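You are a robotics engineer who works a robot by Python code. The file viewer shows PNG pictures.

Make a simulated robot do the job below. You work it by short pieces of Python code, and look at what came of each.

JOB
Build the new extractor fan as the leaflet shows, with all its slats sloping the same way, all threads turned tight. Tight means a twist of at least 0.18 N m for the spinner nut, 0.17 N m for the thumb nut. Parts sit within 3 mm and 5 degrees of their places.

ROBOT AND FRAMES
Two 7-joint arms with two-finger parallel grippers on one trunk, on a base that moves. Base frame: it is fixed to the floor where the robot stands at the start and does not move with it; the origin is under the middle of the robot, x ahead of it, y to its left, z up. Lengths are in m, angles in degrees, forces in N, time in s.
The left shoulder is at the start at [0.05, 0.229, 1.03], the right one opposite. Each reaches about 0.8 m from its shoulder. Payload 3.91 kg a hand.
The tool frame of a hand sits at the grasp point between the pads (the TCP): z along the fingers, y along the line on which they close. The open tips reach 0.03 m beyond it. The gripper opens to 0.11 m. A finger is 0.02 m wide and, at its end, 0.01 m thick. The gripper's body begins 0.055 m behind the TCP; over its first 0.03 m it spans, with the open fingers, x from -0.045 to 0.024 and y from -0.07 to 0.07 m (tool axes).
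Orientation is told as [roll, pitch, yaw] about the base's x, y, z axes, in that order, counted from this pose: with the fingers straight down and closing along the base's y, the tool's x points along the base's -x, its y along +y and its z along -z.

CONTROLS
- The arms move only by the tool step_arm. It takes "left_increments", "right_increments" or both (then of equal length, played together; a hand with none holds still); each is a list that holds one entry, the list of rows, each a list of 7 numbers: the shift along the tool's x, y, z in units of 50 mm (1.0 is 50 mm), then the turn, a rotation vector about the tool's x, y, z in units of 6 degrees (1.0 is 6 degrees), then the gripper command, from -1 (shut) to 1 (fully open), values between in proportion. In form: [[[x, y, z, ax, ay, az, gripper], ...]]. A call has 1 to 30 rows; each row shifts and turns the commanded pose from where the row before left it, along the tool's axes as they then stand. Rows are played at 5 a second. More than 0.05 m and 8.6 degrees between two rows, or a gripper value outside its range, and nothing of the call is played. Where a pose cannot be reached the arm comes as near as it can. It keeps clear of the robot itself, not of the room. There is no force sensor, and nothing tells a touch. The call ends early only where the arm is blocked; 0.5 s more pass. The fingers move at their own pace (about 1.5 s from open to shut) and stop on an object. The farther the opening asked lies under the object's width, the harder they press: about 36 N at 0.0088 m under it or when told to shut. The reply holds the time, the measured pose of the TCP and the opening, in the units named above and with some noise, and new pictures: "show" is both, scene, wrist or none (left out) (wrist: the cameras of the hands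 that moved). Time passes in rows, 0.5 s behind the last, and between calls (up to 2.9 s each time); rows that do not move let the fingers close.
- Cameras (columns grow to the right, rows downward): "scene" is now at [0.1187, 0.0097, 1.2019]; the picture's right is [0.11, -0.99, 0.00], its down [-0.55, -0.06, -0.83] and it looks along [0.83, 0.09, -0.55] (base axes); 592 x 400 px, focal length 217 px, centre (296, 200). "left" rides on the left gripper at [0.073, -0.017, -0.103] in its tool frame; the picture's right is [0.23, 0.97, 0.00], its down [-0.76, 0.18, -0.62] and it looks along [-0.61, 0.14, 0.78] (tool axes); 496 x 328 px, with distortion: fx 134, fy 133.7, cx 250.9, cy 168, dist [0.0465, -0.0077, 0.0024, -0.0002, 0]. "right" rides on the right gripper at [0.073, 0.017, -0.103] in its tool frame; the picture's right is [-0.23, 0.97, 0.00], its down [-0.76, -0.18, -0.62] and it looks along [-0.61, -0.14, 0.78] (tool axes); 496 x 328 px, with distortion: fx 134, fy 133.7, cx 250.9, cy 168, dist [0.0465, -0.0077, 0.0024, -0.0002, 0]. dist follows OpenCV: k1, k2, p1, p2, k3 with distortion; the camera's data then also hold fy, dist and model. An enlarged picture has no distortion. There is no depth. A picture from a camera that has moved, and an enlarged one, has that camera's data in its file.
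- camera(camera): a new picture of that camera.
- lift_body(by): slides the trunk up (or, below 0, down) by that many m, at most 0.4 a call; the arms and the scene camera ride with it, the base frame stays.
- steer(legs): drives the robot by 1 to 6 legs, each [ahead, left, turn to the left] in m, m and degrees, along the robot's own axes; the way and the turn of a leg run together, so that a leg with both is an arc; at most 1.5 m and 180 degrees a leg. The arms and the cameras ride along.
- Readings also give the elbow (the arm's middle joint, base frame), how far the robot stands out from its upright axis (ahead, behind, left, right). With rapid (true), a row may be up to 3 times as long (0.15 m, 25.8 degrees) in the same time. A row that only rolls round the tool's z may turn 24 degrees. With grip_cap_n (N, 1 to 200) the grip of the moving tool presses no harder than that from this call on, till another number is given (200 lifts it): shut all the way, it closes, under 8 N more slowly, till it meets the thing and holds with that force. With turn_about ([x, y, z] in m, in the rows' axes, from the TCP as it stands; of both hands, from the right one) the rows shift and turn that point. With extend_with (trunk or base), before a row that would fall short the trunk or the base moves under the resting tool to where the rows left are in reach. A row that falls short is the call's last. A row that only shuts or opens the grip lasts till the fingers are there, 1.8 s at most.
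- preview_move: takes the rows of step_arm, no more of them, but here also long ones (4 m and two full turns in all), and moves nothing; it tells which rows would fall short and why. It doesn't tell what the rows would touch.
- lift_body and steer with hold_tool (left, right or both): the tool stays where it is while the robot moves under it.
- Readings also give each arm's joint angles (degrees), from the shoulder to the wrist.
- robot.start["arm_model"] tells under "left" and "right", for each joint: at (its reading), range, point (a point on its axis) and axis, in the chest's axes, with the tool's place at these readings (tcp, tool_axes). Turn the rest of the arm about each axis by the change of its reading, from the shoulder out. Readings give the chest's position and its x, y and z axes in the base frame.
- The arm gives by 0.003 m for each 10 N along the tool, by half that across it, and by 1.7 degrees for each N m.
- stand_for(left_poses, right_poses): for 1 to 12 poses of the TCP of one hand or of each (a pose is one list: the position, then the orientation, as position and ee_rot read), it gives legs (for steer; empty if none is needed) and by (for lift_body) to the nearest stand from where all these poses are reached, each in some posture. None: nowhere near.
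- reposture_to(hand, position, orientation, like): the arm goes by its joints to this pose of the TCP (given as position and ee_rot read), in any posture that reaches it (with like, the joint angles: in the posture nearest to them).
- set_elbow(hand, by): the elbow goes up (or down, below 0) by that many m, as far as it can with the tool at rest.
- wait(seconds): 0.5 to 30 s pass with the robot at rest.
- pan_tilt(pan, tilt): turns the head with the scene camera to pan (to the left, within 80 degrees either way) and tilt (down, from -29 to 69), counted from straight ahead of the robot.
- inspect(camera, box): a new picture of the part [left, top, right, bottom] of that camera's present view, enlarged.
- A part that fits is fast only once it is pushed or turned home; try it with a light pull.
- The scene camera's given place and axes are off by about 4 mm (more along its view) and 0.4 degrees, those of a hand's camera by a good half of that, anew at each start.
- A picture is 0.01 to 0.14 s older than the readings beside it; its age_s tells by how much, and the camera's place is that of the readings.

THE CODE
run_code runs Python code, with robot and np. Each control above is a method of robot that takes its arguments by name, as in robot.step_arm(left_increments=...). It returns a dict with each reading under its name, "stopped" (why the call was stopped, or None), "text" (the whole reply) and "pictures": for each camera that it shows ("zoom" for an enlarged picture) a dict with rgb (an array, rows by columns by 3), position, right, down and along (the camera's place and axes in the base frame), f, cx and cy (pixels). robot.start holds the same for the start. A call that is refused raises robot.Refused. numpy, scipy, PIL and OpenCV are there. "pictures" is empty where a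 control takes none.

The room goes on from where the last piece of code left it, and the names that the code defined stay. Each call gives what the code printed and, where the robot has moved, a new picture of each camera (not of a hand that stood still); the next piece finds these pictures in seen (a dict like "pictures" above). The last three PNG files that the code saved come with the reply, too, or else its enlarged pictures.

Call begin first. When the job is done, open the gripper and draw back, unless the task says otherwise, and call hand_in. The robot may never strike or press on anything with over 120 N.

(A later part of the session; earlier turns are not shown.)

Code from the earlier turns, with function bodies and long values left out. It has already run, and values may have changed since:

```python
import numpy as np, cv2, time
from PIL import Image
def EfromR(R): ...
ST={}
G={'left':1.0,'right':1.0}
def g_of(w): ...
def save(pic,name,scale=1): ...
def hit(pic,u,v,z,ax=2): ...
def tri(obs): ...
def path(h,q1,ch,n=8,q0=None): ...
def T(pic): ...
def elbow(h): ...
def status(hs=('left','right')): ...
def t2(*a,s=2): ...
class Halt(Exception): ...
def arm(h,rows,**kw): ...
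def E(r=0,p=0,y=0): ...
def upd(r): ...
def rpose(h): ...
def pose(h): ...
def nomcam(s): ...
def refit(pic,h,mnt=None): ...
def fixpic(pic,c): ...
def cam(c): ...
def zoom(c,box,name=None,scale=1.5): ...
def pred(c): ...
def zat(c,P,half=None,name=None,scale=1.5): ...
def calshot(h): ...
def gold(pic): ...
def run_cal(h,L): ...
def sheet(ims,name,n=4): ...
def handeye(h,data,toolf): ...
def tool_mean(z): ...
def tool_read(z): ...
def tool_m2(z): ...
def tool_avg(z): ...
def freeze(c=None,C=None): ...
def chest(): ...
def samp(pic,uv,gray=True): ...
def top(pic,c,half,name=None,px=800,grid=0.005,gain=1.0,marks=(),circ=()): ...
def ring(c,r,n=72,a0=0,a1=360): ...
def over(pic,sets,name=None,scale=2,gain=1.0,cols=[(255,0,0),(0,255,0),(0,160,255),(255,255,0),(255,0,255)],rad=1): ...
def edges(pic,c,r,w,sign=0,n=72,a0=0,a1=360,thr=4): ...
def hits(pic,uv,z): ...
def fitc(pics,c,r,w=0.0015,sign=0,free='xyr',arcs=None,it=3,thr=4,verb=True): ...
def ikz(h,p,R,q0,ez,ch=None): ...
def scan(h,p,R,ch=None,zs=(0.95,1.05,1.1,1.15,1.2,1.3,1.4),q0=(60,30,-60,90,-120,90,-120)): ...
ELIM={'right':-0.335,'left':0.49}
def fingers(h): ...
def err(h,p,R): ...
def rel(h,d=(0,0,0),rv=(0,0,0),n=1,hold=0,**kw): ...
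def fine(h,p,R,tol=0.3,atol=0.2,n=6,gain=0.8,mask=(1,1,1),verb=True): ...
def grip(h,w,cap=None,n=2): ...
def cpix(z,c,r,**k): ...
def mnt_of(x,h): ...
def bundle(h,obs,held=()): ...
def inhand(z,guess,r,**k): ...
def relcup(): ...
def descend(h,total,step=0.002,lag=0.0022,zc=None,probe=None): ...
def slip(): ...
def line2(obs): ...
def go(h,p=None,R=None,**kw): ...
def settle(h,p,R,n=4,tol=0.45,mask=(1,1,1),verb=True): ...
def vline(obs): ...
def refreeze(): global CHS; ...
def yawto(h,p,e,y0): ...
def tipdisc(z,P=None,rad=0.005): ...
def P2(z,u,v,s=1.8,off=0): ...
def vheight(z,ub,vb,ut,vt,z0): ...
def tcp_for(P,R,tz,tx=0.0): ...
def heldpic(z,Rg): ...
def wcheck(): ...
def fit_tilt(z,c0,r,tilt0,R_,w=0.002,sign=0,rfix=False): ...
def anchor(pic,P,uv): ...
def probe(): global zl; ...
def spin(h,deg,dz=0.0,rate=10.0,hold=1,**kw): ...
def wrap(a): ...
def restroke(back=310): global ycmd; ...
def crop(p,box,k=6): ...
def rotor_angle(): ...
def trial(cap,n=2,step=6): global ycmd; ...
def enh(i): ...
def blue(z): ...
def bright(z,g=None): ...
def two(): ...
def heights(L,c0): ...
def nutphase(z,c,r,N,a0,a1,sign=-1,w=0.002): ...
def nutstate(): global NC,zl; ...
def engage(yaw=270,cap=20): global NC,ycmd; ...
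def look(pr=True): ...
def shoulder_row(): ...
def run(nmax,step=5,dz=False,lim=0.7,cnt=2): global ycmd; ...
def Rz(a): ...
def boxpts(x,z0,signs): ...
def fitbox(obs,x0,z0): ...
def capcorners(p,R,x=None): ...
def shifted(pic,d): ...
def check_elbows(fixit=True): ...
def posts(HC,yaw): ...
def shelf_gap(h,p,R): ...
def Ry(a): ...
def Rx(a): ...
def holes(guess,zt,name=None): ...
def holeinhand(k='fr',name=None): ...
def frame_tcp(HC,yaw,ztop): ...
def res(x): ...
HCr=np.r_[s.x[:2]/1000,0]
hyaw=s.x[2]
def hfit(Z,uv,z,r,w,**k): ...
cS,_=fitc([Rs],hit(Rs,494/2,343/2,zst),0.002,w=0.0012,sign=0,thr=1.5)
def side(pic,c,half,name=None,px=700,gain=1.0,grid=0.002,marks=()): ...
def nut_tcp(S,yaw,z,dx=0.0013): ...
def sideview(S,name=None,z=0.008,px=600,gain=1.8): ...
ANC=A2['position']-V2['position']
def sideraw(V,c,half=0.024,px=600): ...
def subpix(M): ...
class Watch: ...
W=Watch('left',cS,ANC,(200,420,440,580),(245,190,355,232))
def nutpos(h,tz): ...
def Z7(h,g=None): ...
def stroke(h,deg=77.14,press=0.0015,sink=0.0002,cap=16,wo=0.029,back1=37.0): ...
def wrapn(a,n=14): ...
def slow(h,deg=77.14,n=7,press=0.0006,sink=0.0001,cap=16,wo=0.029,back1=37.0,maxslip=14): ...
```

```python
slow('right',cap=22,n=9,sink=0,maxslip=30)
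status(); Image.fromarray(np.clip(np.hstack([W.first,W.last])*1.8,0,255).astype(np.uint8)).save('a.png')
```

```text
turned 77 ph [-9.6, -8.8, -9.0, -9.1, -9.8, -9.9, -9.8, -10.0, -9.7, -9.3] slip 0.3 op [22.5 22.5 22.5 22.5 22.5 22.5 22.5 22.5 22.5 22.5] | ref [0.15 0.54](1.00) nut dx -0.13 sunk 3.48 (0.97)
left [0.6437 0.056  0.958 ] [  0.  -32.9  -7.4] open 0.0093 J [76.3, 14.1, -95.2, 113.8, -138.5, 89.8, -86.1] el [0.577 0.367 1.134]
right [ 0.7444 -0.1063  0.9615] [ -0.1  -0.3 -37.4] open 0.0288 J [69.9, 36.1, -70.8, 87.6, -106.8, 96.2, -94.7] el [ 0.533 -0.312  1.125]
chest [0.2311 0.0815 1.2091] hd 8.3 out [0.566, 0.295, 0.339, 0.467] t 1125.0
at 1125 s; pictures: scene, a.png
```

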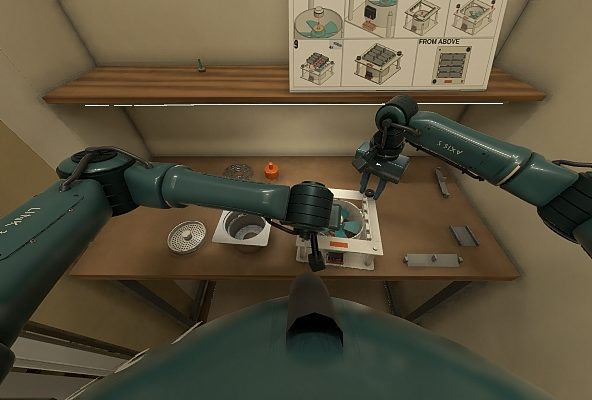

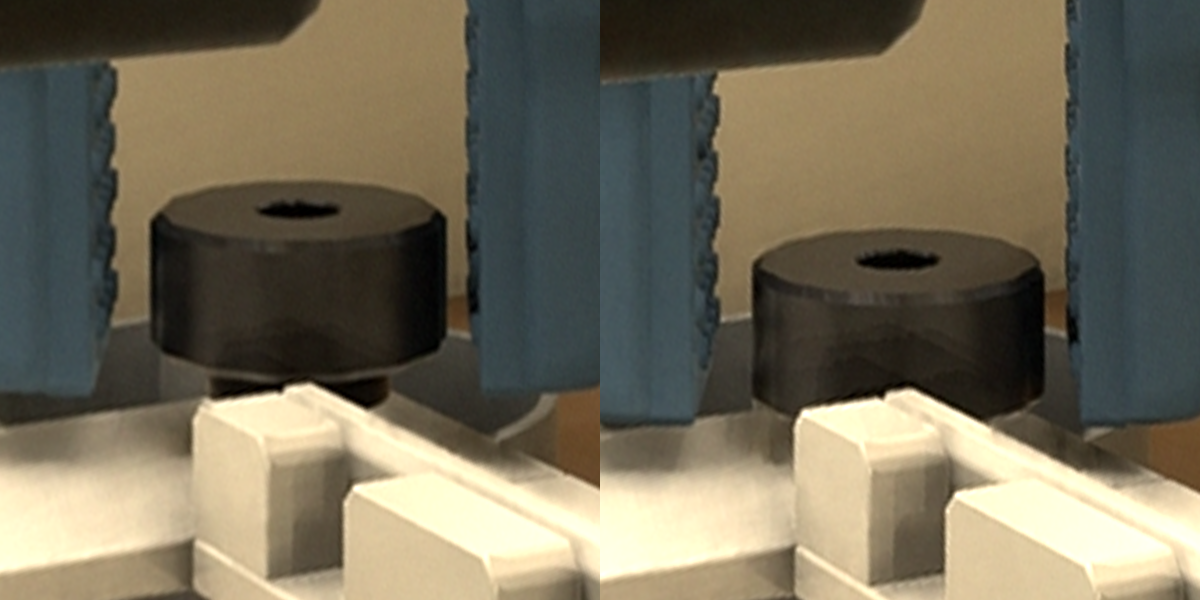

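```python
for i in range(3):
    if slow('right',cap=18,n=9,sink=0,maxslip=30)>20: break
status(); Image.fromarray(np.clip(np.hstack([W.first,W.last])*1.8,0,255).astype(np.uint8)).save('a.png')
```

```text
turned 52 ph [-10.3, -2.2, 3.9, 5.3, 11.8, -6.8, 1.6] slip 37.6 op [22.7 22.4 22.5 22.6 22.8 23.1 22.9] | ref [-0.28 -0.6 ](0.99) nut dx -0.28 sunk 3.55 (0.99)
left [0.6436 0.0557 0.9587] [ -0.  -33.   -7.2] open 0.0093 J [76.3, 14.0, -95.1, 113.8, -138.5, 90.0, -85.9] el [0.577 0.368 1.134]
right [ 0.7446 -0.1055  0.9615] [  0.1   0.1 -37.4] open 0.0288 J [70.4, 36.2, -71.5, 87.4, -106.0, 95.6, -94.7] el [ 0.529 -0.314  1.13 ]
chest [0.2311 0.0815 1.2091] hd 8.3 out [0.566, 0.295, 0.339, 0.468] t 1132.1
at 1132 s; pictures: scene, a.png
```

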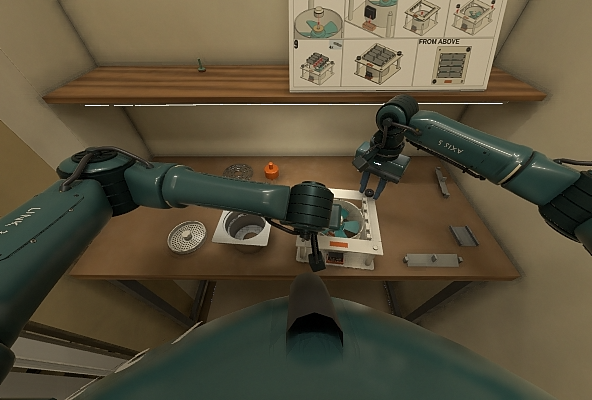

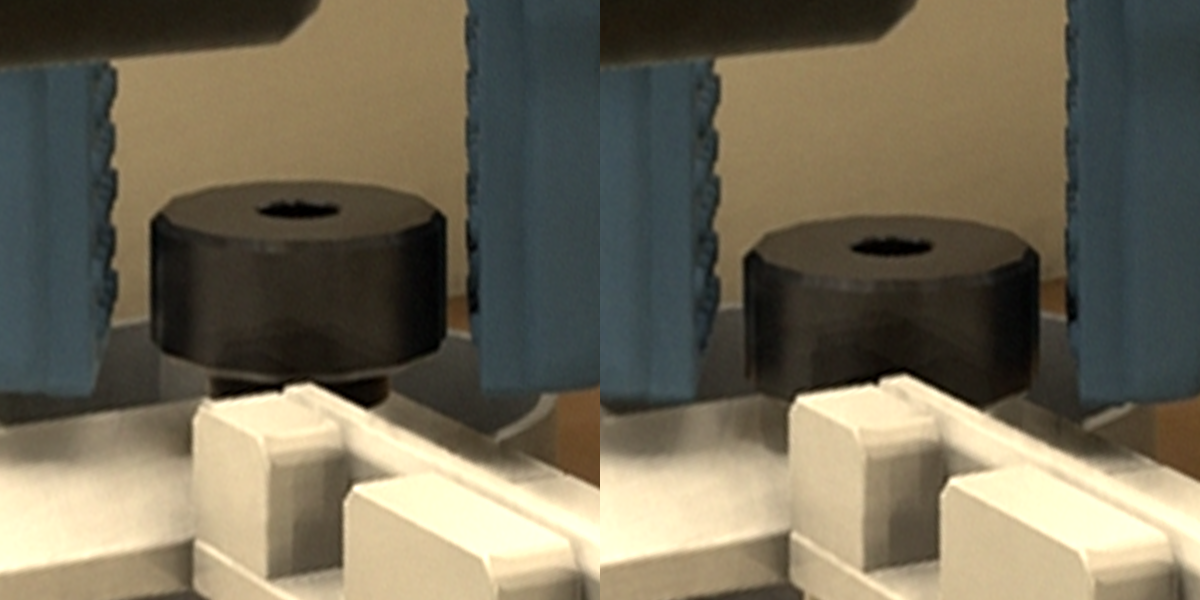

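```python
for i in range(2):
    if slow('right',cap=25,n=9,sink=0,maxslip=26)>20: break
p,R=pose('right'); go('right',p+[0,0,0.03],R,w=0.034,step=0.01)
print(W()); Image.fromarray(np.clip(np.hstack([W.first,W.last])*1.8,0,255).astype(np.uint8)).save('a.png'); status()
```

```text
turned 68 ph [-0.1, 1.4, 0.9, 0.8, 0.5, 6.0, -9.4, -1.9, 4.3] slip 30.1 op [22.8 22.8 22.8 22.8 22.8 23.1 23.3 22.6 22.6] | ref [-0.26  0.13](1.00) nut dx -0.19 sunk 3.57 (0.98)
ref [ 0.26 -0.12](0.99) nut dx -0.26 sunk 3.62 (0.98)
left [0.6438 0.0555 0.9584] [ -0.  -33.   -7.3] open 0.0093 J [76.3, 14.0, -95.2, 113.7, -138.5, 89.8, -86.0] el [0.579 0.367 1.133]
right [ 0.7435 -0.1046  0.9922] [ -0.2  -0.2 -37.3] open 0.0335 J [72.9, 36.1, -69.9, 88.5, -104.4, 99.4, -93.8] el [ 0.531 -0.314  1.139]
chest [0.2311 0.0815 1.2095] hd 8.3 out [0.565, 0.295, 0.339, 0.468] t 1141.7
at 1142 s; pictures: scene, right, a.png
```

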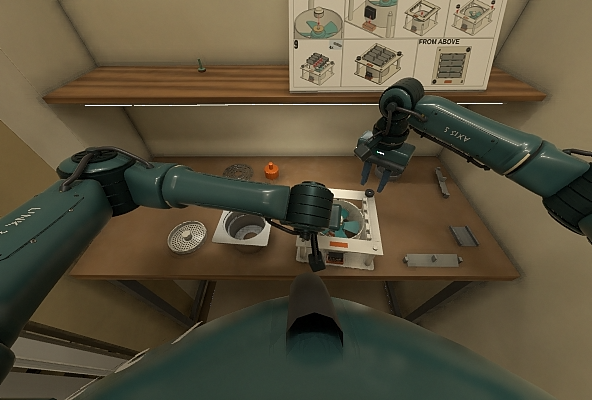

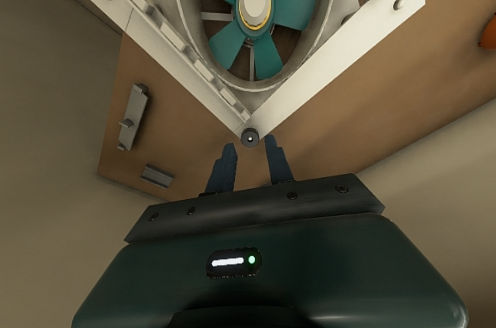

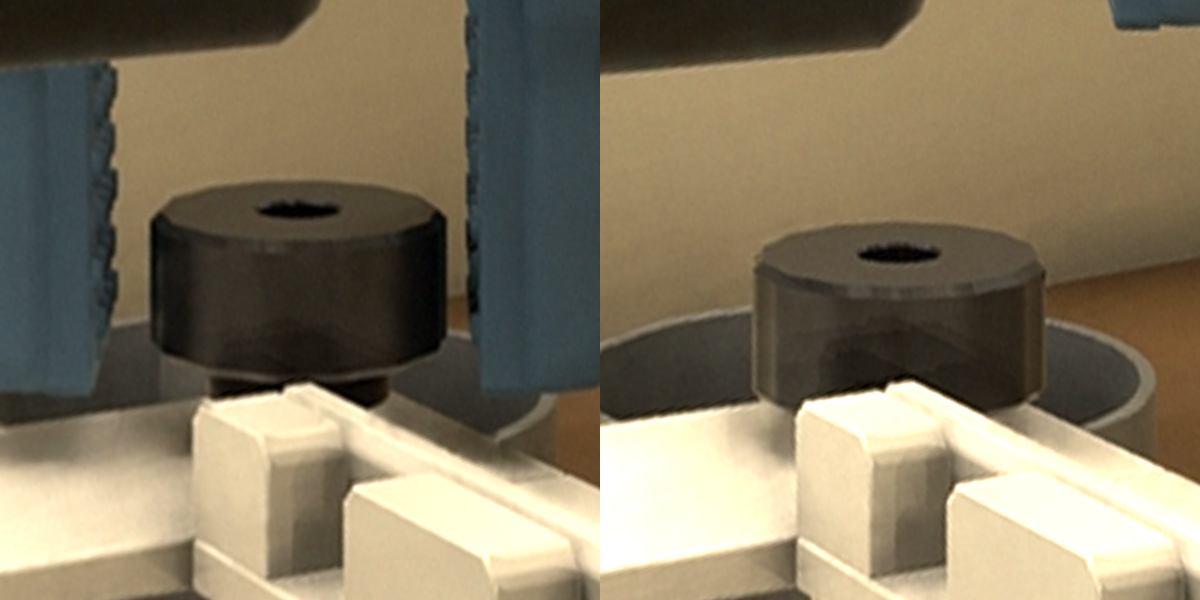

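```python
grip('left',0.024,n=4)
p,R=pose('left'); go('left',p+[-0.01,0,0.045],R,step=0.015)
for P in ((0.70,0.25,1.0),(0.745,0.42,0.96),(0.76,0.535,0.92),(0.76,0.535,0.884),(0.8085,0.535,0.884)):
    scan('left',P,E(0,0,0),zs=(0.95,1.05,1.1,1.15),q0=(60,30,-50,80,-120,95,-120)); print(shelf_gap('left',P,E(0,0,0)))
```

```text
opening 0.0241
left (0.7, 0.25, 1.0) [0. 0. 0.]
    [  57.   31.  -49.  100. -116.  115. -127.] err 0.0 0.0 el [0.518 0.458 1.071] wr [0.7  0.25 1.19]
    [  57.   31.  -49.  100. -116.  115. -127.] err 0.0 0.0 el [0.518 0.458 1.071] wr [0.7  0.25 1.19]
    [  64.   35.  -58.  100. -109.  109. -125.] err 0.0 0.0 el [0.522 0.475 1.1  ] wr [0.7  0.25 1.19]
    [  76.   39.  -74.  100. -100.   98. -122.] err 0.0 0.0 el [0.526 0.492 1.15 ] wr [0.7  0.25 1.19]
0.066
left (0.745, 0.42, 0.96) [0. 0. 0.]
    [  44.   35.  -23.   84. -134.  115. -164.] err 0.0 0.0 el [0.474 0.483 1.036] wr [0.745 0.42  1.15 ]
    [  47.   39.  -29.   84. -128.  112. -161.] err 0.0 0.0 el [0.472 0.498 1.05 ] wr [0.745 0.42  1.15 ]
    [  57.   48.  -50.   84. -113.  101. -154.] err 0.0 0.0 el [0.47  0.532 1.1  ] wr [0.745 0.42  1.15 ]
    [  72.   53.  -73.   84. -101.   91. -151.] err 0.0 0.0 el [0.473 0.548 1.15 ] wr [0.745 0.42  1.15 ]
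0.020999999999999956
left (0.76, 0.535, 0.92) [0. 0. 0.]
    [  72.   56.  -79.   64.  -97.   82. -172.] err 0.0 0.1 el [0.463 0.556 1.153] wr [0.76  0.535 1.11 ]
    [  73.   56.  -80.   64.  -97.   82. -172.] err 0.0 0.0 el [0.463 0.556 1.155] wr [0.76  0.535 1.11 ]
    [  73.   56.  -81.   64.  -96.   82. -172.] err 0.0 0.0 el [0.464 0.556 1.156] wr [0.76  0.535 1.11 ]
    [  74.   56.  -82.   64.  -96.   81. -172.] err 0.0 0.0 el [0.464 0.557 1.157] wr [0.76  0.535 1.11 ]
0.012404968752418331
left (0.76, 0.535, 0.884) [0. 0. 0.]
    [  76.   54.  -93.   62.  -91.   74. -172.] err 0.3 0.6 el [0.471 0.551 1.158] wr [0.759 0.534 1.074]
    [  76.   54.  -93.   62.  -91.   73. -172.] err 0.3 0.6 el [0.471 0.551 1.159] wr [0.759 0.534 1.074]
    [  77.   54.  -94.   62.  -90.   73. -172.] err 0.3 0.6 el [0.472 0.551 1.16 ] wr [0.759 0.534 1.074]
    [  77.   54.  -94.   62.  -90.   73. -172.] err 0.3 0.6 el [0.472 0.551 1.161] wr [0.759 0.534 1.074]
0.034371291526756574
left (0.8085, 0.535, 0.884) [0. 0. 0.]
    [  78.   45.  -97.   49.  -90.   71. -172.] err 3.4 5.9 el [0.508 0.517 1.158] wr [0.796 0.521 1.074]
    [  79.   45.  -97.   49.  -90.   71. -172.] err 3.4 5.9 el [0.508 0.517 1.158] wr [0.796 0.521 1.074]
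    [  79.   45.  -97.   49.  -90.   71. -172.] err 3.4 5.9 el [0.508 0.517 1.158] wr [0.796 0.521 1.074]
    [  79.   45.  -97.   49.  -90.   71. -172.] err 3.4 5.9 el [0.508 0.517 1.158] wr [0.796 0.521 1.074]
0.014999999999999902
at 1144 s; pictures: scene, left
```

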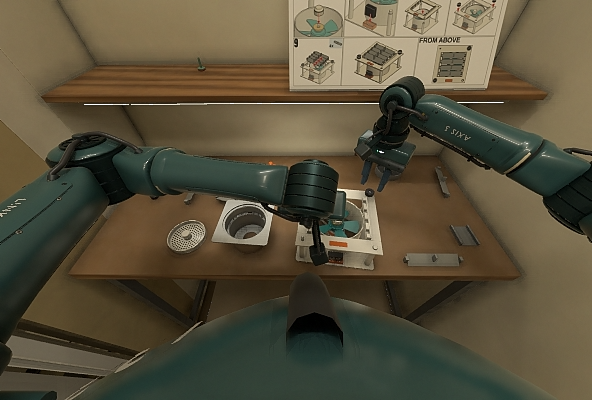

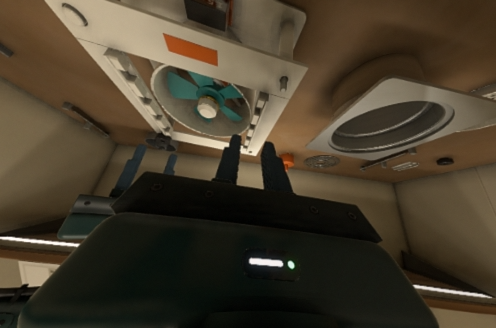

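```python
scan('left',(0.8085,0.535,0.884),E(0,0,180),zs=(1.0,1.05,1.1),q0=(60,30,-50,80,-120,95,0))
ELIM['left']=0.50
go('left',(0.68,0.17,1.01),E(0,-5,70),w=0.04,ang=7)
go('left',(0.70,0.27,1.0),E(0,0,175),ang=7); status(('left',))
go('left',(0.73,0.40,0.965),E(0,0,180),step=0.025,chunk=2); status(('left',))
go('left',(0.745,0.48,0.925),E(0,0,180),step=0.025,chunk=2); status(('left',))
M1=zat('left',(0.8085,0.535,0.865),half=42); save(M1,'a.png',1.5)
go('left',(0.745,0.533,0.905),E(0,0,180),step=0.02,chunk=2); status(('left',))
M2=zat('left',(0.8085,0.535,0.865),half=42); save(M2,'b.png',1.5)
```

```text
left (0.8085, 0.535, 0.884) [  0.   0. 180.]
    [  55.   25.   -3.   39. -164.   96.  -18.] err 0.0 0.0 el [0.524 0.439 1.062] wr [0.809 0.535 1.074]
    [  55.   25.   -3.   39. -164.   96.  -18.] err 0.0 0.0 el [0.524 0.439 1.062] wr [0.809 0.535 1.074]
    [  62.   37.  -48.   39. -122.   87.   -6.] err 0.0 0.0 el [0.513 0.487 1.1  ] wr [0.809 0.535 1.074]
left [0.6985 0.2692 1.0002] [  0.4   0.  174.9] open 0.0405 J [56.5, 34.2, -47.6, 100.7, -114.8, 114.0, 45.6] el [0.508 0.475 1.074]
chest [0.2311 0.0815 1.2091] hd 8.3 out [0.569, 0.295, 0.465, 0.467] t 1153.8
left [0.7309 0.3998 0.9655] [   0.     0.1 -179.9] open 0.0405 J [44.6, 38.1, -27.6, 89.5, -128.3, 114.3, 23.2] el [0.47  0.492 1.039]
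chest [0.2311 0.0815 1.2079] hd 8.3 out [0.601, 0.295, 0.485, 0.467] t 1158.8
left [0.7448 0.4832 0.9271] [  -0.1    0.1 -179.9] open 0.0405 J [38.6, 30.8, -7.1, 76.7, -149.0, 113.5, -0.9] el [0.462 0.465 1.013]
chest [0.2311 0.0815 1.2094] hd 8.3 out [0.615, 0.295, 0.457, 0.467] t 1162.2
left [0.7466 0.5316 0.9042] [  -0.1   -0.  -179.9] open 0.0405 J [38.9, 29.0, 1.4, 68.0, -157.5, 109.6, -12.4] el [0.462 0.464 1.011]
chest [0.2311 0.0815 1.2091] hd 8.3 out [0.617, 0.295, 0.505, 0.467] t 1164.8
at 1165 s; pictures: scene, left, a.png, b.png
```

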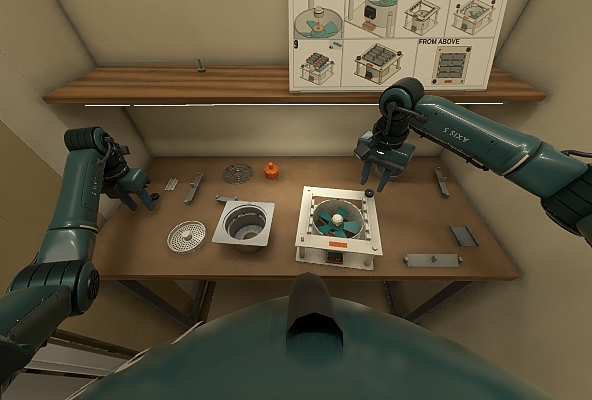

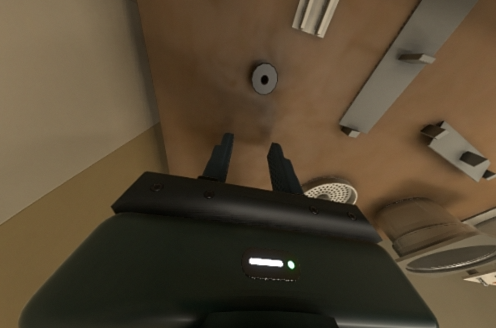

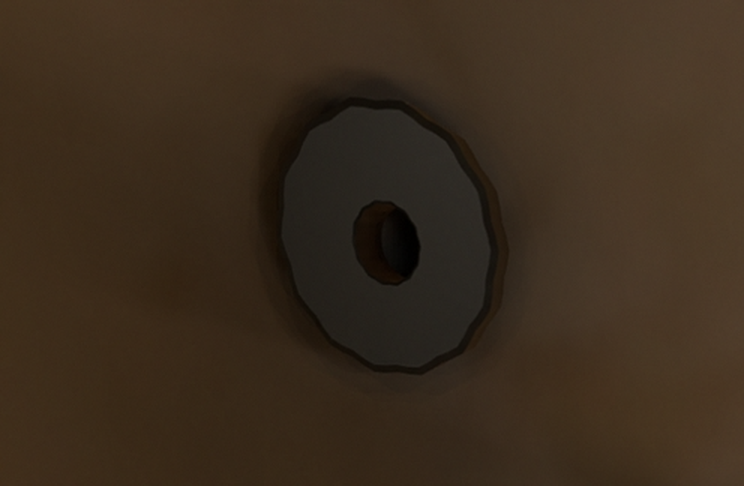

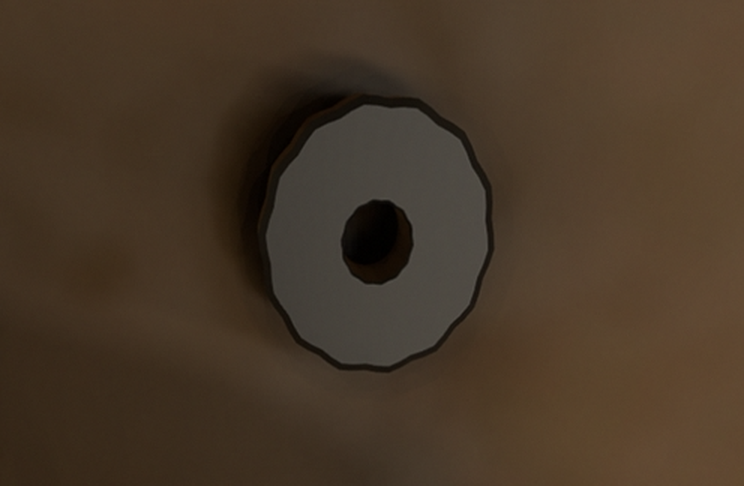

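```python
P,e=tri([(M1,386/1.5,243/1.5),(M2,377/1.5,242/1.5)]);print(P,e)
cM,rM=fitc([M1,M2],P,0.0036,w=0.0012,sign=1,free='xyzr',thr=2)
fitc([M2],cM,0.00366,w=0.0012,sign=1,free='xyz',thr=2)
RM=E(0,0,180); zg=cM[2]+0.018
go('left',(0.76,cM[1],zg+0.002),RM,w=0.036,step=0.01,chunk=2); settle('left',(0.76,cM[1],zg+0.001),RM,n=2)
M3=zat('left',cM,half=42); c3,_=fitc([M3],cM,0.0036,w=0.0012,sign=1,thr=2)
pM=np.r_[cM[0],c3[1],zg]
go('left',pM,RM,step=0.012,chunk=2); settle('left',pM,RM); status(('left',))
M4=zat('left',cM,half=42); c4,_=fitc([M4],cM,0.0036,w=0.0012,sign=1,thr=2)
fitc([M1,M2,M3,M4],cM,0.0036,w=0.0012,sign=1,free='xyzr',thr=2)
over(M4,[ring(c4,0.0036,24)],'a.png',2,gain=2);
```

```text
[0.808  0.5341 0.8598] [0.12, 0.12]
circle mm [807.97 534.1  859.84   3.67] n [72, 72] mad 0.085
circle mm [807.88 534.16 860.33   3.66] n [72] mad 0.031
settle 1 [ 0.15 -0.67 -0.78] [ 0.02 -0.02  0.06]
circle mm [808.07 534.05 859.84   3.69] n [72] mad 0.031
settle 3 [-0.58  0.25 -0.58] [ 0.01  0.2  -0.29]
left [0.8086 0.5338 0.8784] [   0.     0.2 -179.7] open 0.0364 J [56.4, 30.9, -23.1, 38.3, -143.9, 91.7, -11.0] el [0.515 0.464 1.078]
chest [0.2311 0.0815 1.2087] hd 8.3 out [0.678, 0.295, 0.507, 0.468] t 1171.7
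circle mm [807.42 534.13 859.84   3.64] n [72] mad 0.038
circle mm [808.01 534.15 860.59   3.65] n [72, 72, 72, 72] mad 0.118
at 1172 s; pictures: scene, left, a.png
```

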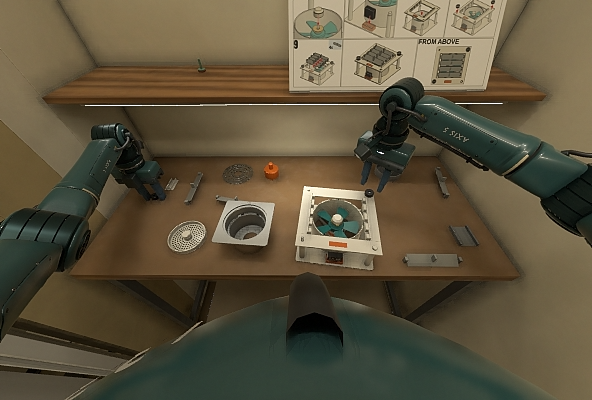

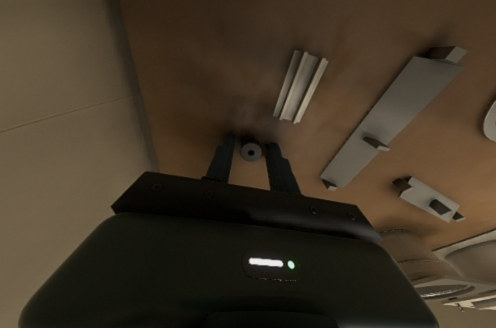

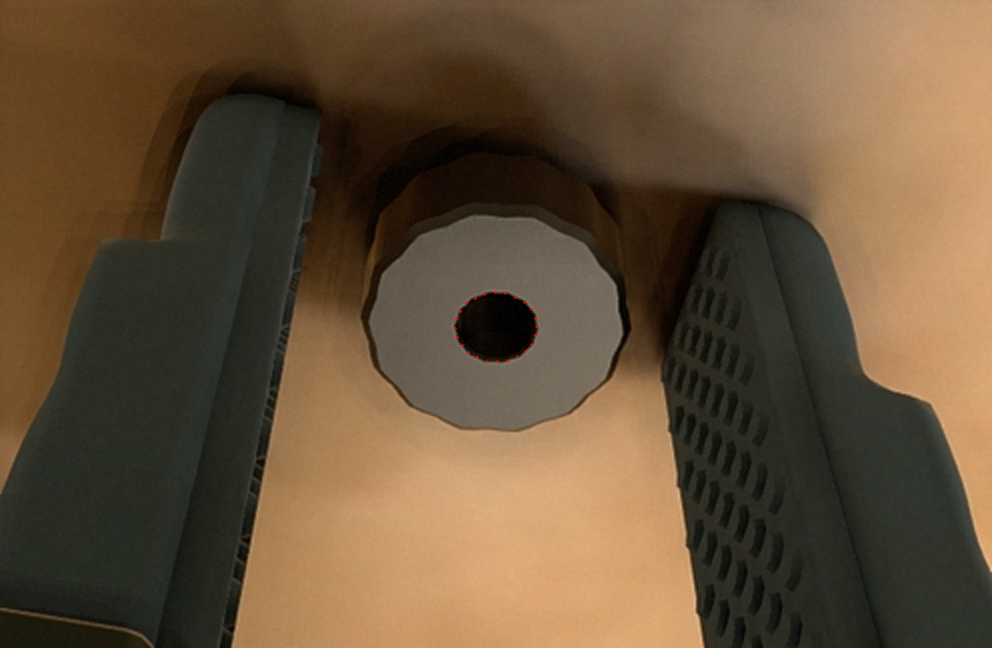

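```python
grip('left',0,cap=12,n=5); grip('left',0,cap=20,n=2)
pMg,RMg=pose('left'); print(pMg,EfromR(RMg)); print(nutpos('left',0.018)[:3])
go('left',pMg+[-0.004,0,0.009],RM,step=0.005,chunk=2)
go('left',(0.755,0.53,0.895),RM,step=0.02,chunk=2)
go('left',(0.745,0.47,0.935),RM,step=0.025,chunk=2)
go('left',(0.73,0.39,0.975),RM,step=0.025,chunk=2)
go('left',(0.69,0.27,1.0),RM,step=0.025,chunk=2)
go('left',(0.60,0.10,0.995),E(0,0,173),step=0.025,chunk=3); status()
print(nutpos('left',0.018)[:3])
FLg=posts(HCr,hyaw)['FL']+[0,0,0.939]
G1=zat('left',FLg,half=42); save(G1,'a.png',1.5)
z=zat('scene',FLg+[0,0,0.01],half=49); save(z,'b.png',1.5)
```

```text
opening 0.0229
opening 0.0226
[0.8087 0.5343 0.8787] [   0.1305    0.3405 -179.8276]
(array([-0.5 ,  0.04]), -3.6, 0.18)
left [0.6007 0.0992 0.9928] [ -0.3  -0.3 172.9] open 0.0225 J [76.6, 19.3, -81.0, 109.3, -100.3, 98.6, 81.1] el [0.572 0.394 1.143]
right [ 0.7436 -0.1046  0.9919] [ -0.2  -0.1 -37.3] open 0.0335 J [72.3, 35.9, -69.0, 88.4, -104.9, 99.9, -94.0] el [ 0.534 -0.314  1.137]
chest [0.2311 0.0815 1.2093] hd 8.3 out [0.565, 0.295, 0.368, 0.467] t 1186.8
(array([-0.37,  0.03]), -3.8, 0.18)
at 1187 s; pictures: scene, left, a.png, b.png
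```

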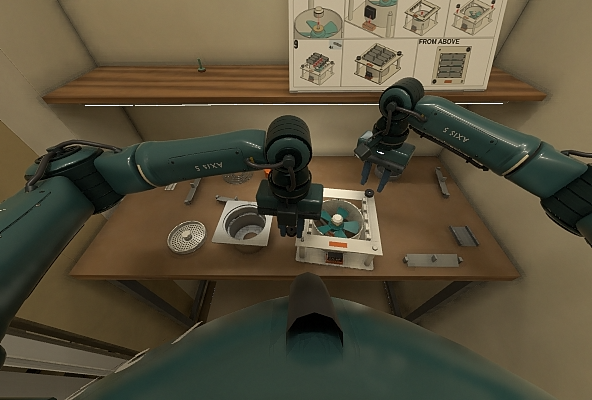

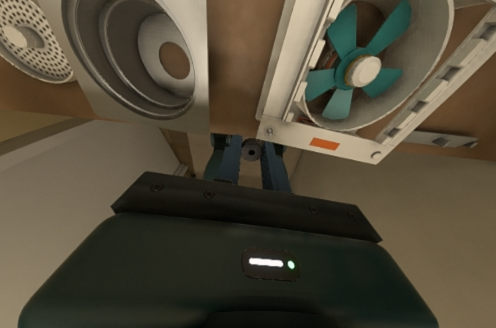

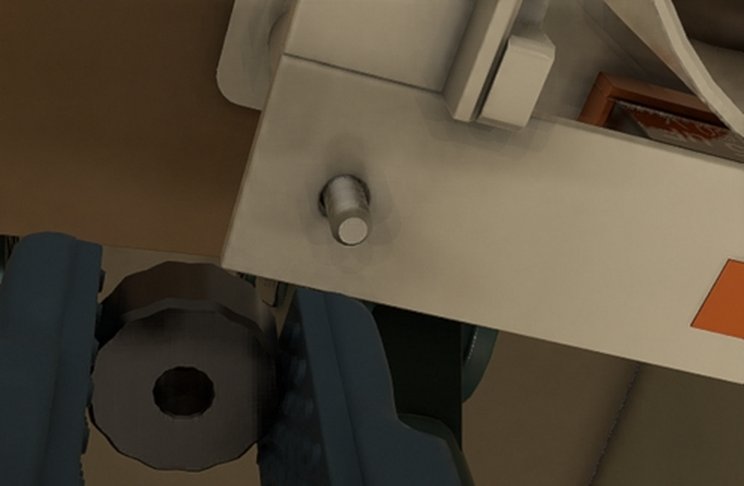

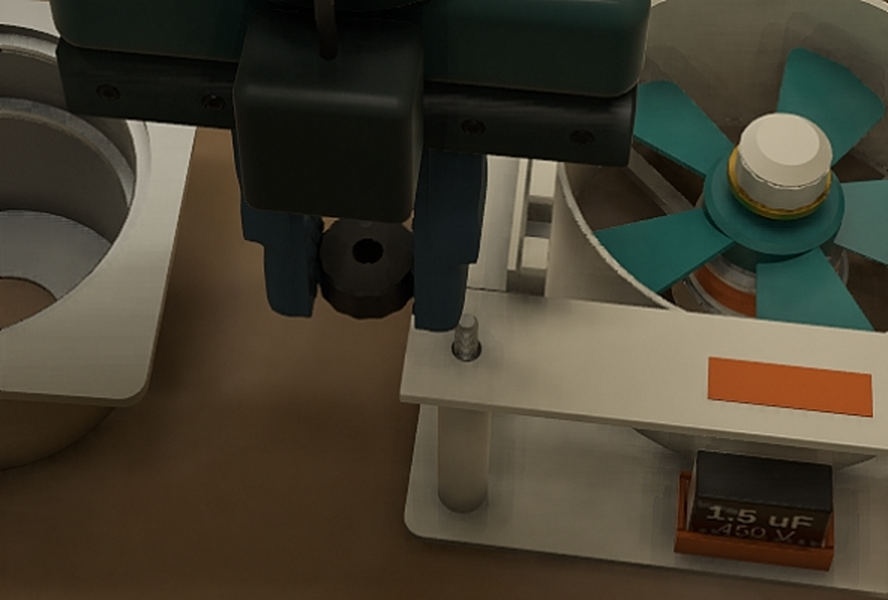

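```python
g1,_=fitc([G1],hit(G1,351/1.5,230/1.5,0.939),0.002,w=0.0012,sign=0,thr=1.5)
spin('left',163,rate=16); go('left',(0.612,0.09,0.99),E(0,0,10)); status(('left',))
G2=zat('left',FLg,half=42); save(G2,'a.png',1.5)
RH2=E(0,0,-7.3); tooth=HCr+Rz(hyaw)@[0.030,-0.0672,0]; print(tooth)
go('right',np.r_[tooth[:2],0.985],RH2,w=0.026,step=0.02); settle('right',np.r_[tooth[:2],0.985],RH2,n=2); status(('right',))
Rr=zat('right',tooth+[0,0,0.935],half=50); top(Rr,tooth+[0,0,0.939],0.04,'b.png',px=800,grid=0.005,marks=[tooth]);
```

```text
circle mm [606.85  76.27 939.     1.97] n [72] mad 0.015
left [0.613  0.0883 0.9908] [-0.3 -0.3 10. ] open 0.0225 J [82.7, 18.0, -87.5, 105.9, -96.9, 91.9, -82.5] el [0.579 0.388 1.171]
chest [0.2311 0.0815 1.2094] hd 8.3 out [0.565, 0.295, 0.357, 0.467] t 1190.1
[ 0.6959 -0.0873  0.    ]
settle 1 [-0.4   0.18 -1.39] [-0.04  0.11  0.06]
right [ 0.6963 -0.0875  0.9864] [ 0.1 -0.1 -7.4] open 0.0267 J [61.5, 35.7, -57.9, 100.7, -110.8, 107.3, -117.3] el [ 0.517 -0.313  1.094]
chest [0.2311 0.0815 1.2089] hd 8.3 out [0.512, 0.295, 0.357, 0.468] t 1194.3
at 1194 s; pictures: scene, right, left, a.png, b.png
```

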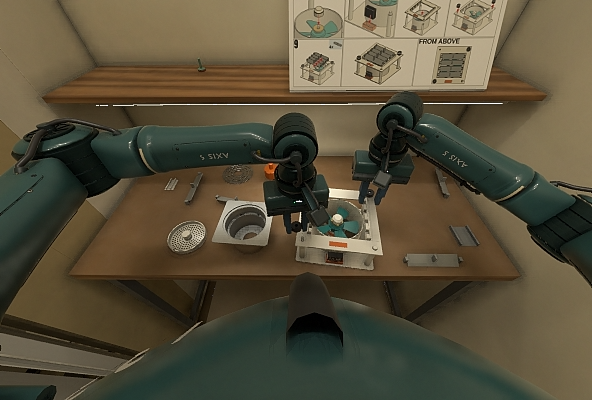

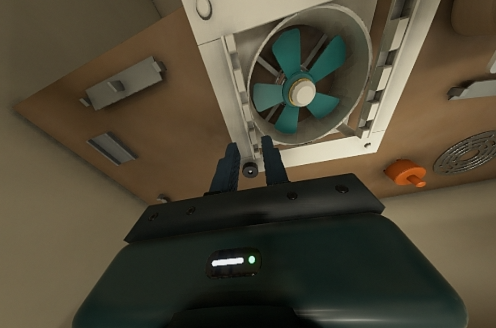

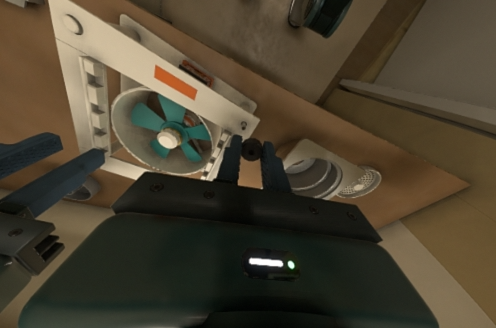

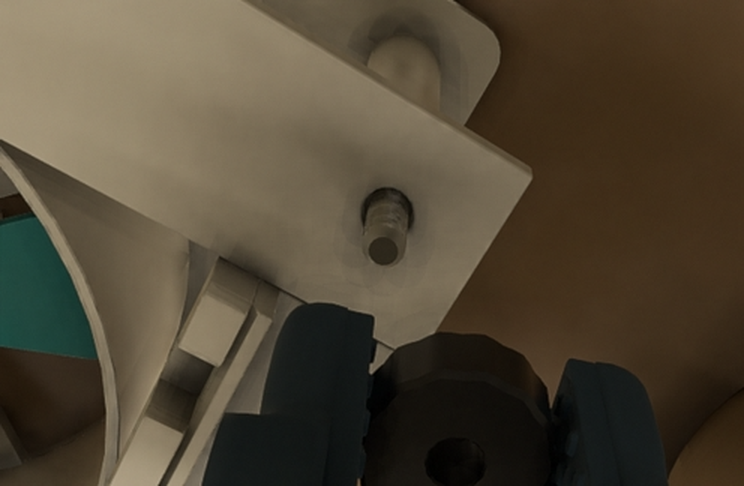

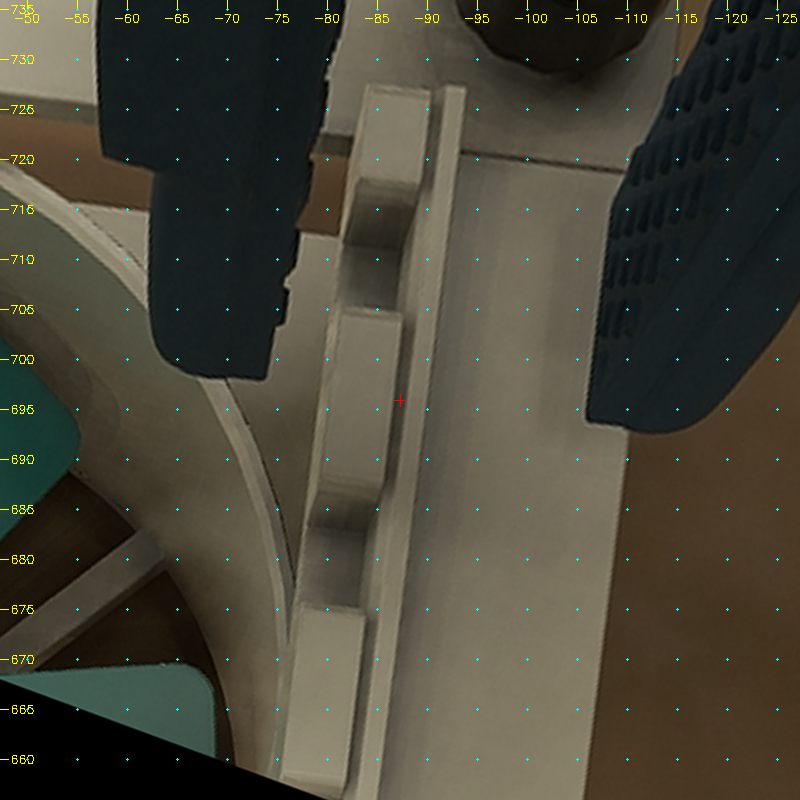

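```python
pH2=np.array([0.6957,-0.085,0.9605]); RH2=E(0,0,-7.1)
go('right',pH2+[0,0,0.012],RH2,w=0.024,step=0.01); go('right',pH2,RH2,step=0.005); settle('right',pH2,RH2,n=3)
grip('right',0,cap=10,n=5); grip('right',0,cap=28,n=2); status(('right',))
G3=zat('left',FLg,half=42)
P,e=tri([(G1,351/1.5,230/1.5),(G2,383/1.5,250/1.5)]);print(P,e)
gs,_=fitc([G1,G2],P,0.002,w=0.001,sign=0,free='xyzr',thr=1.5)
g3,_=fitc([G3],gs,0.002,w=0.0012,sign=0,thr=1.5)
over(G3,[ring(g3,0.002,20)],'a.png',1.5);
```

```text
settle 2 [0.04 0.54 0.48] [ 0.03 -0.31  0.21]
opening 0.0097
opening 0.0095
right [ 0.6957 -0.0855  0.96  ] [-0.1  0.3 -7.3] open 0.0095 J [62.1, 36.8, -63.5, 99.7, -110.4, 102.0, -117.0] el [ 0.513 -0.317  1.094]
chest [0.2311 0.0815 1.2088] hd 8.3 out [0.513, 0.295, 0.357, 0.471] t 1200.9
[0.6064 0.0755 0.9372] [0.71, 0.71]
circle mm [606.03  75.87 937.12   2.02] n [72, 65] mad 0.06
circle mm [606.68  74.89 937.12   1.97] n [72] mad 0.008
at 1201 s; pictures: scene, right, a.png
```

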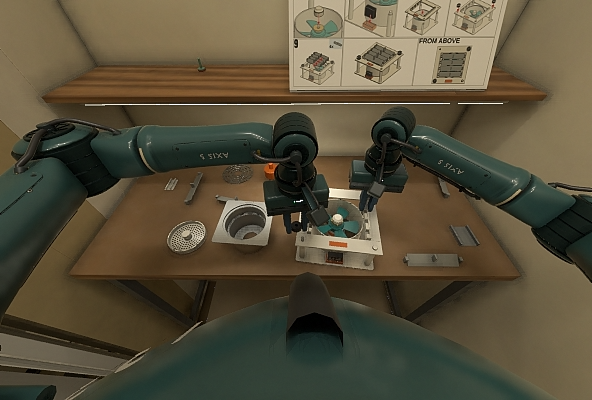

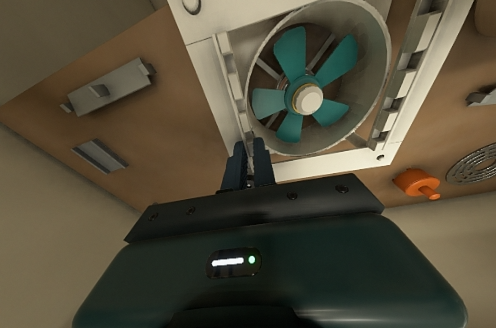

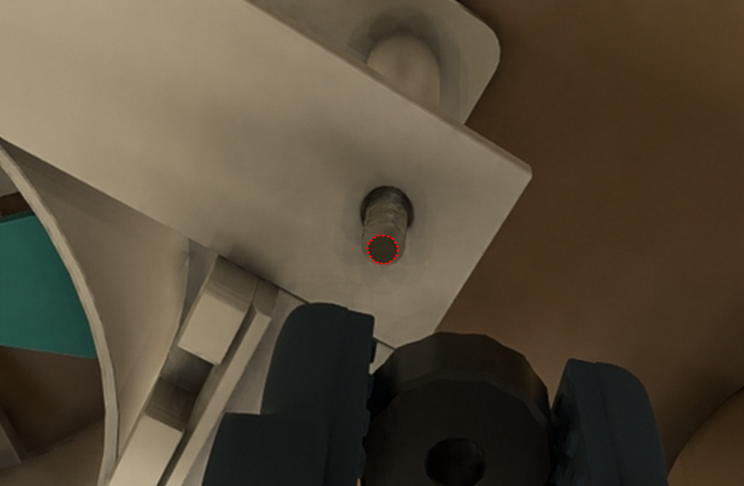

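```python
SF=np.array([0.6065,0.0752,0.9372])
p,R=nut_tcp(SF,8,0.981,dx=-0.0004); go('left',p,R,step=0.01); settle('left',p,R)
G4=zat('left',SF+[0,0,0.005],half=42)
over(G4,[ring(SF-[0,0,0.013],0.0036,24),ring(SF-[0,0,0.008],0.003,24)],'a.png',2,gain=1.5)
z=zat('scene',SF+[0,0,0.01],half=49); save(z,'b.png',2); status(('left',))
```

```text
settle 3 [0.39 0.79 0.54] [-0.02  0.16  0.03]
left [0.6057 0.0744 0.9805] [-0.  -0.2  8. ] open 0.0225 J [81.9, 15.4, -88.6, 105.0, -97.9, 91.3, -82.7] el [0.585 0.376 1.164]
chest [0.2311 0.0815 1.2088] hd 8.3 out [0.512, 0.295, 0.341, 0.472] t 1204.8
at 1205 s; pictures: scene, left, a.png, b.png
```

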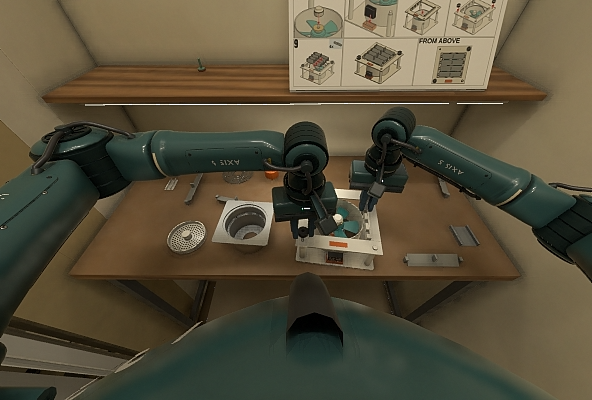

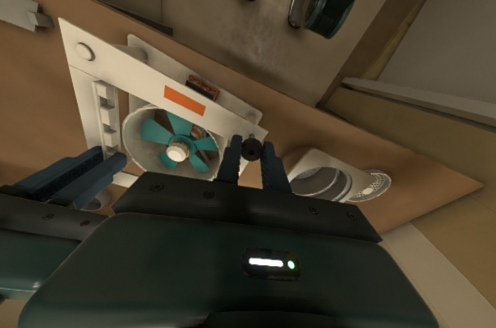

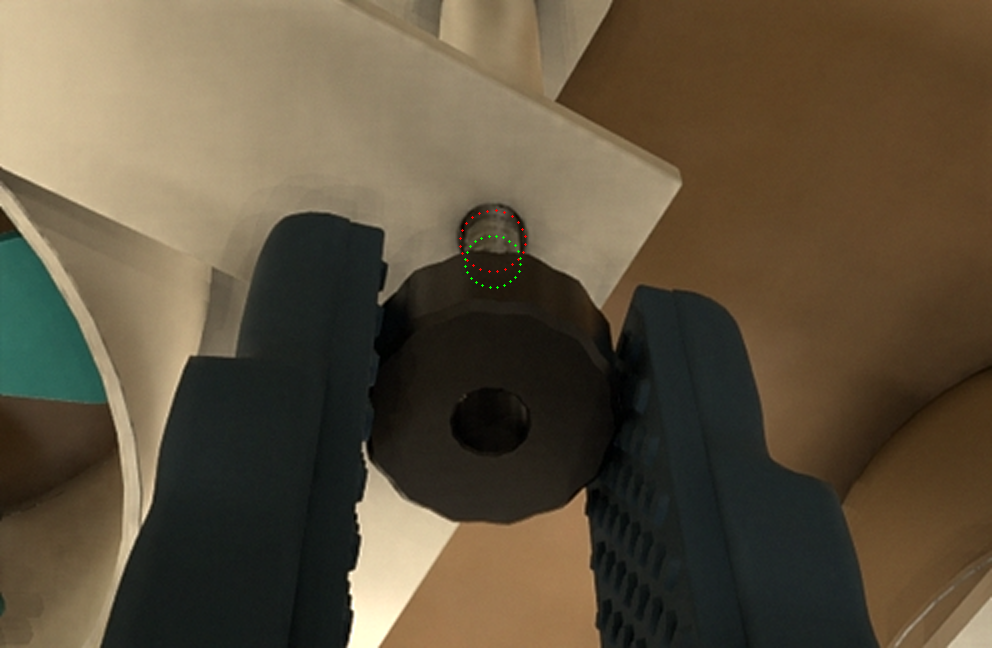

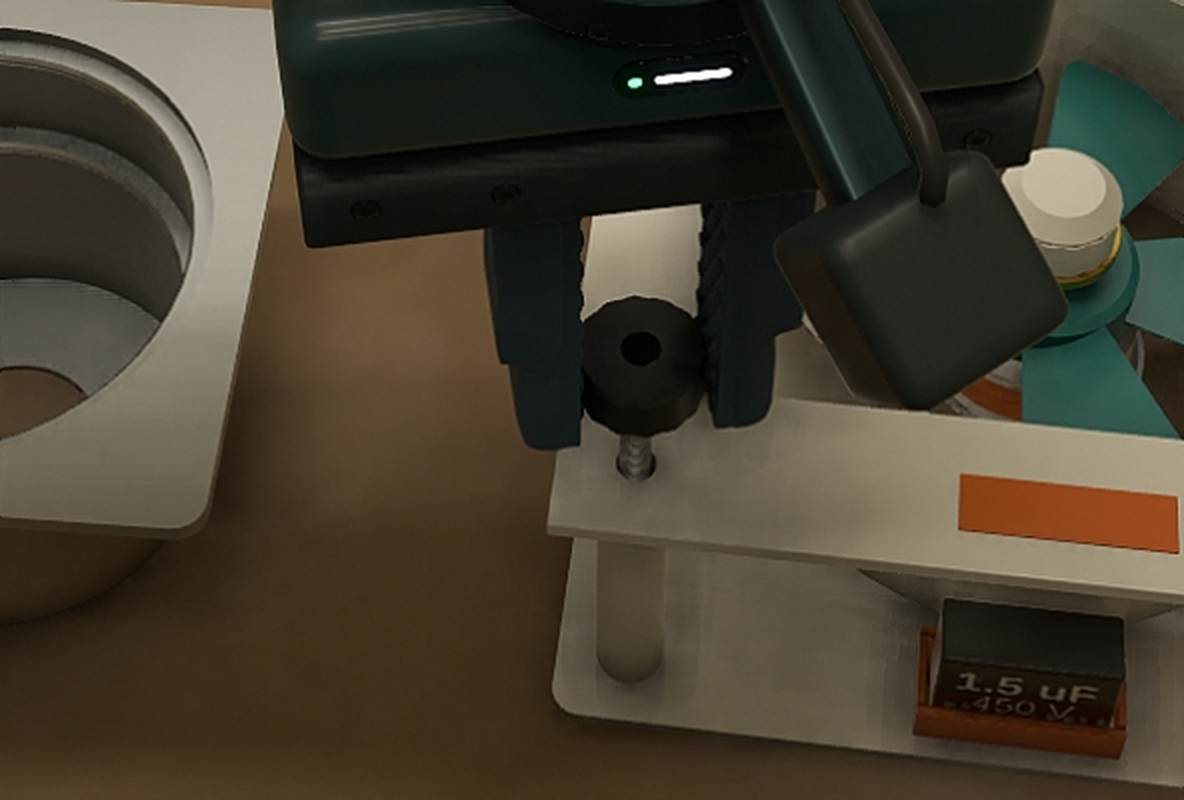

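```python
rel('left',[0,0.0004,-0.0075],n=2,hold=1); print(pose('left')[0])
zc=descend('left',0.0165,step=0.0015,lag=0.0018)
print(nutpos('left',0.018)[:3])
z=zat('scene',SF+[0,0,0.005],half=49); save(z,'b.png',2)
G4=zat('left',SF+[0,0,0.005],half=42); over(G4,[],'a.png',2,gain=1.5);
```

```text
[0.606  0.0755 0.9747]
cmd 973.2 [605.9  75.5 972.6] [-0.  -0.3  7.9] lag -0.6 0.0225 
cmd 971.7 [606.   76.4 970.8] [-0.1 -0.1  8.1] lag -0.9 0.0225 
cmd 970.2 [605.6  75.5 969.2] [ 0.  -0.2  7.9] lag -1.0 0.0225 
cmd 968.7 [605.8  75.7 967.5] [-0.1 -0.4  8.1] lag -1.2 0.0225 
cmd 967.2 [605.7  75.6 965.7] [ 0.  -0.2  8. ] lag -1.5 0.0225 
cmd 965.7 [604.9  74.9 964.1] [-0.  -0.2  7.9] lag -1.5 0.0225 
cmd 964.2 [605.5  75.  962.2] [-0.2 -0.2  8.1] lag -2.0 0.0226 
cmd 962.7 [605.6  74.8 962.3] [-0.1 -0.2  8. ] lag -0.4 0.0225 
cmd 961.2 [605.6  74.8 962.3] [-0.1 -0.2  8. ] lag 1.1 0.0225 
cmd 959.7 [606.1  74.9 962.2] [-0.1 -0.2  7.9] lag 2.5 0.0225 
(array([-0.46,  0.06]), -3.5, 0.22)
at 1212 s; pictures: scene, left, b.png, a.png
```

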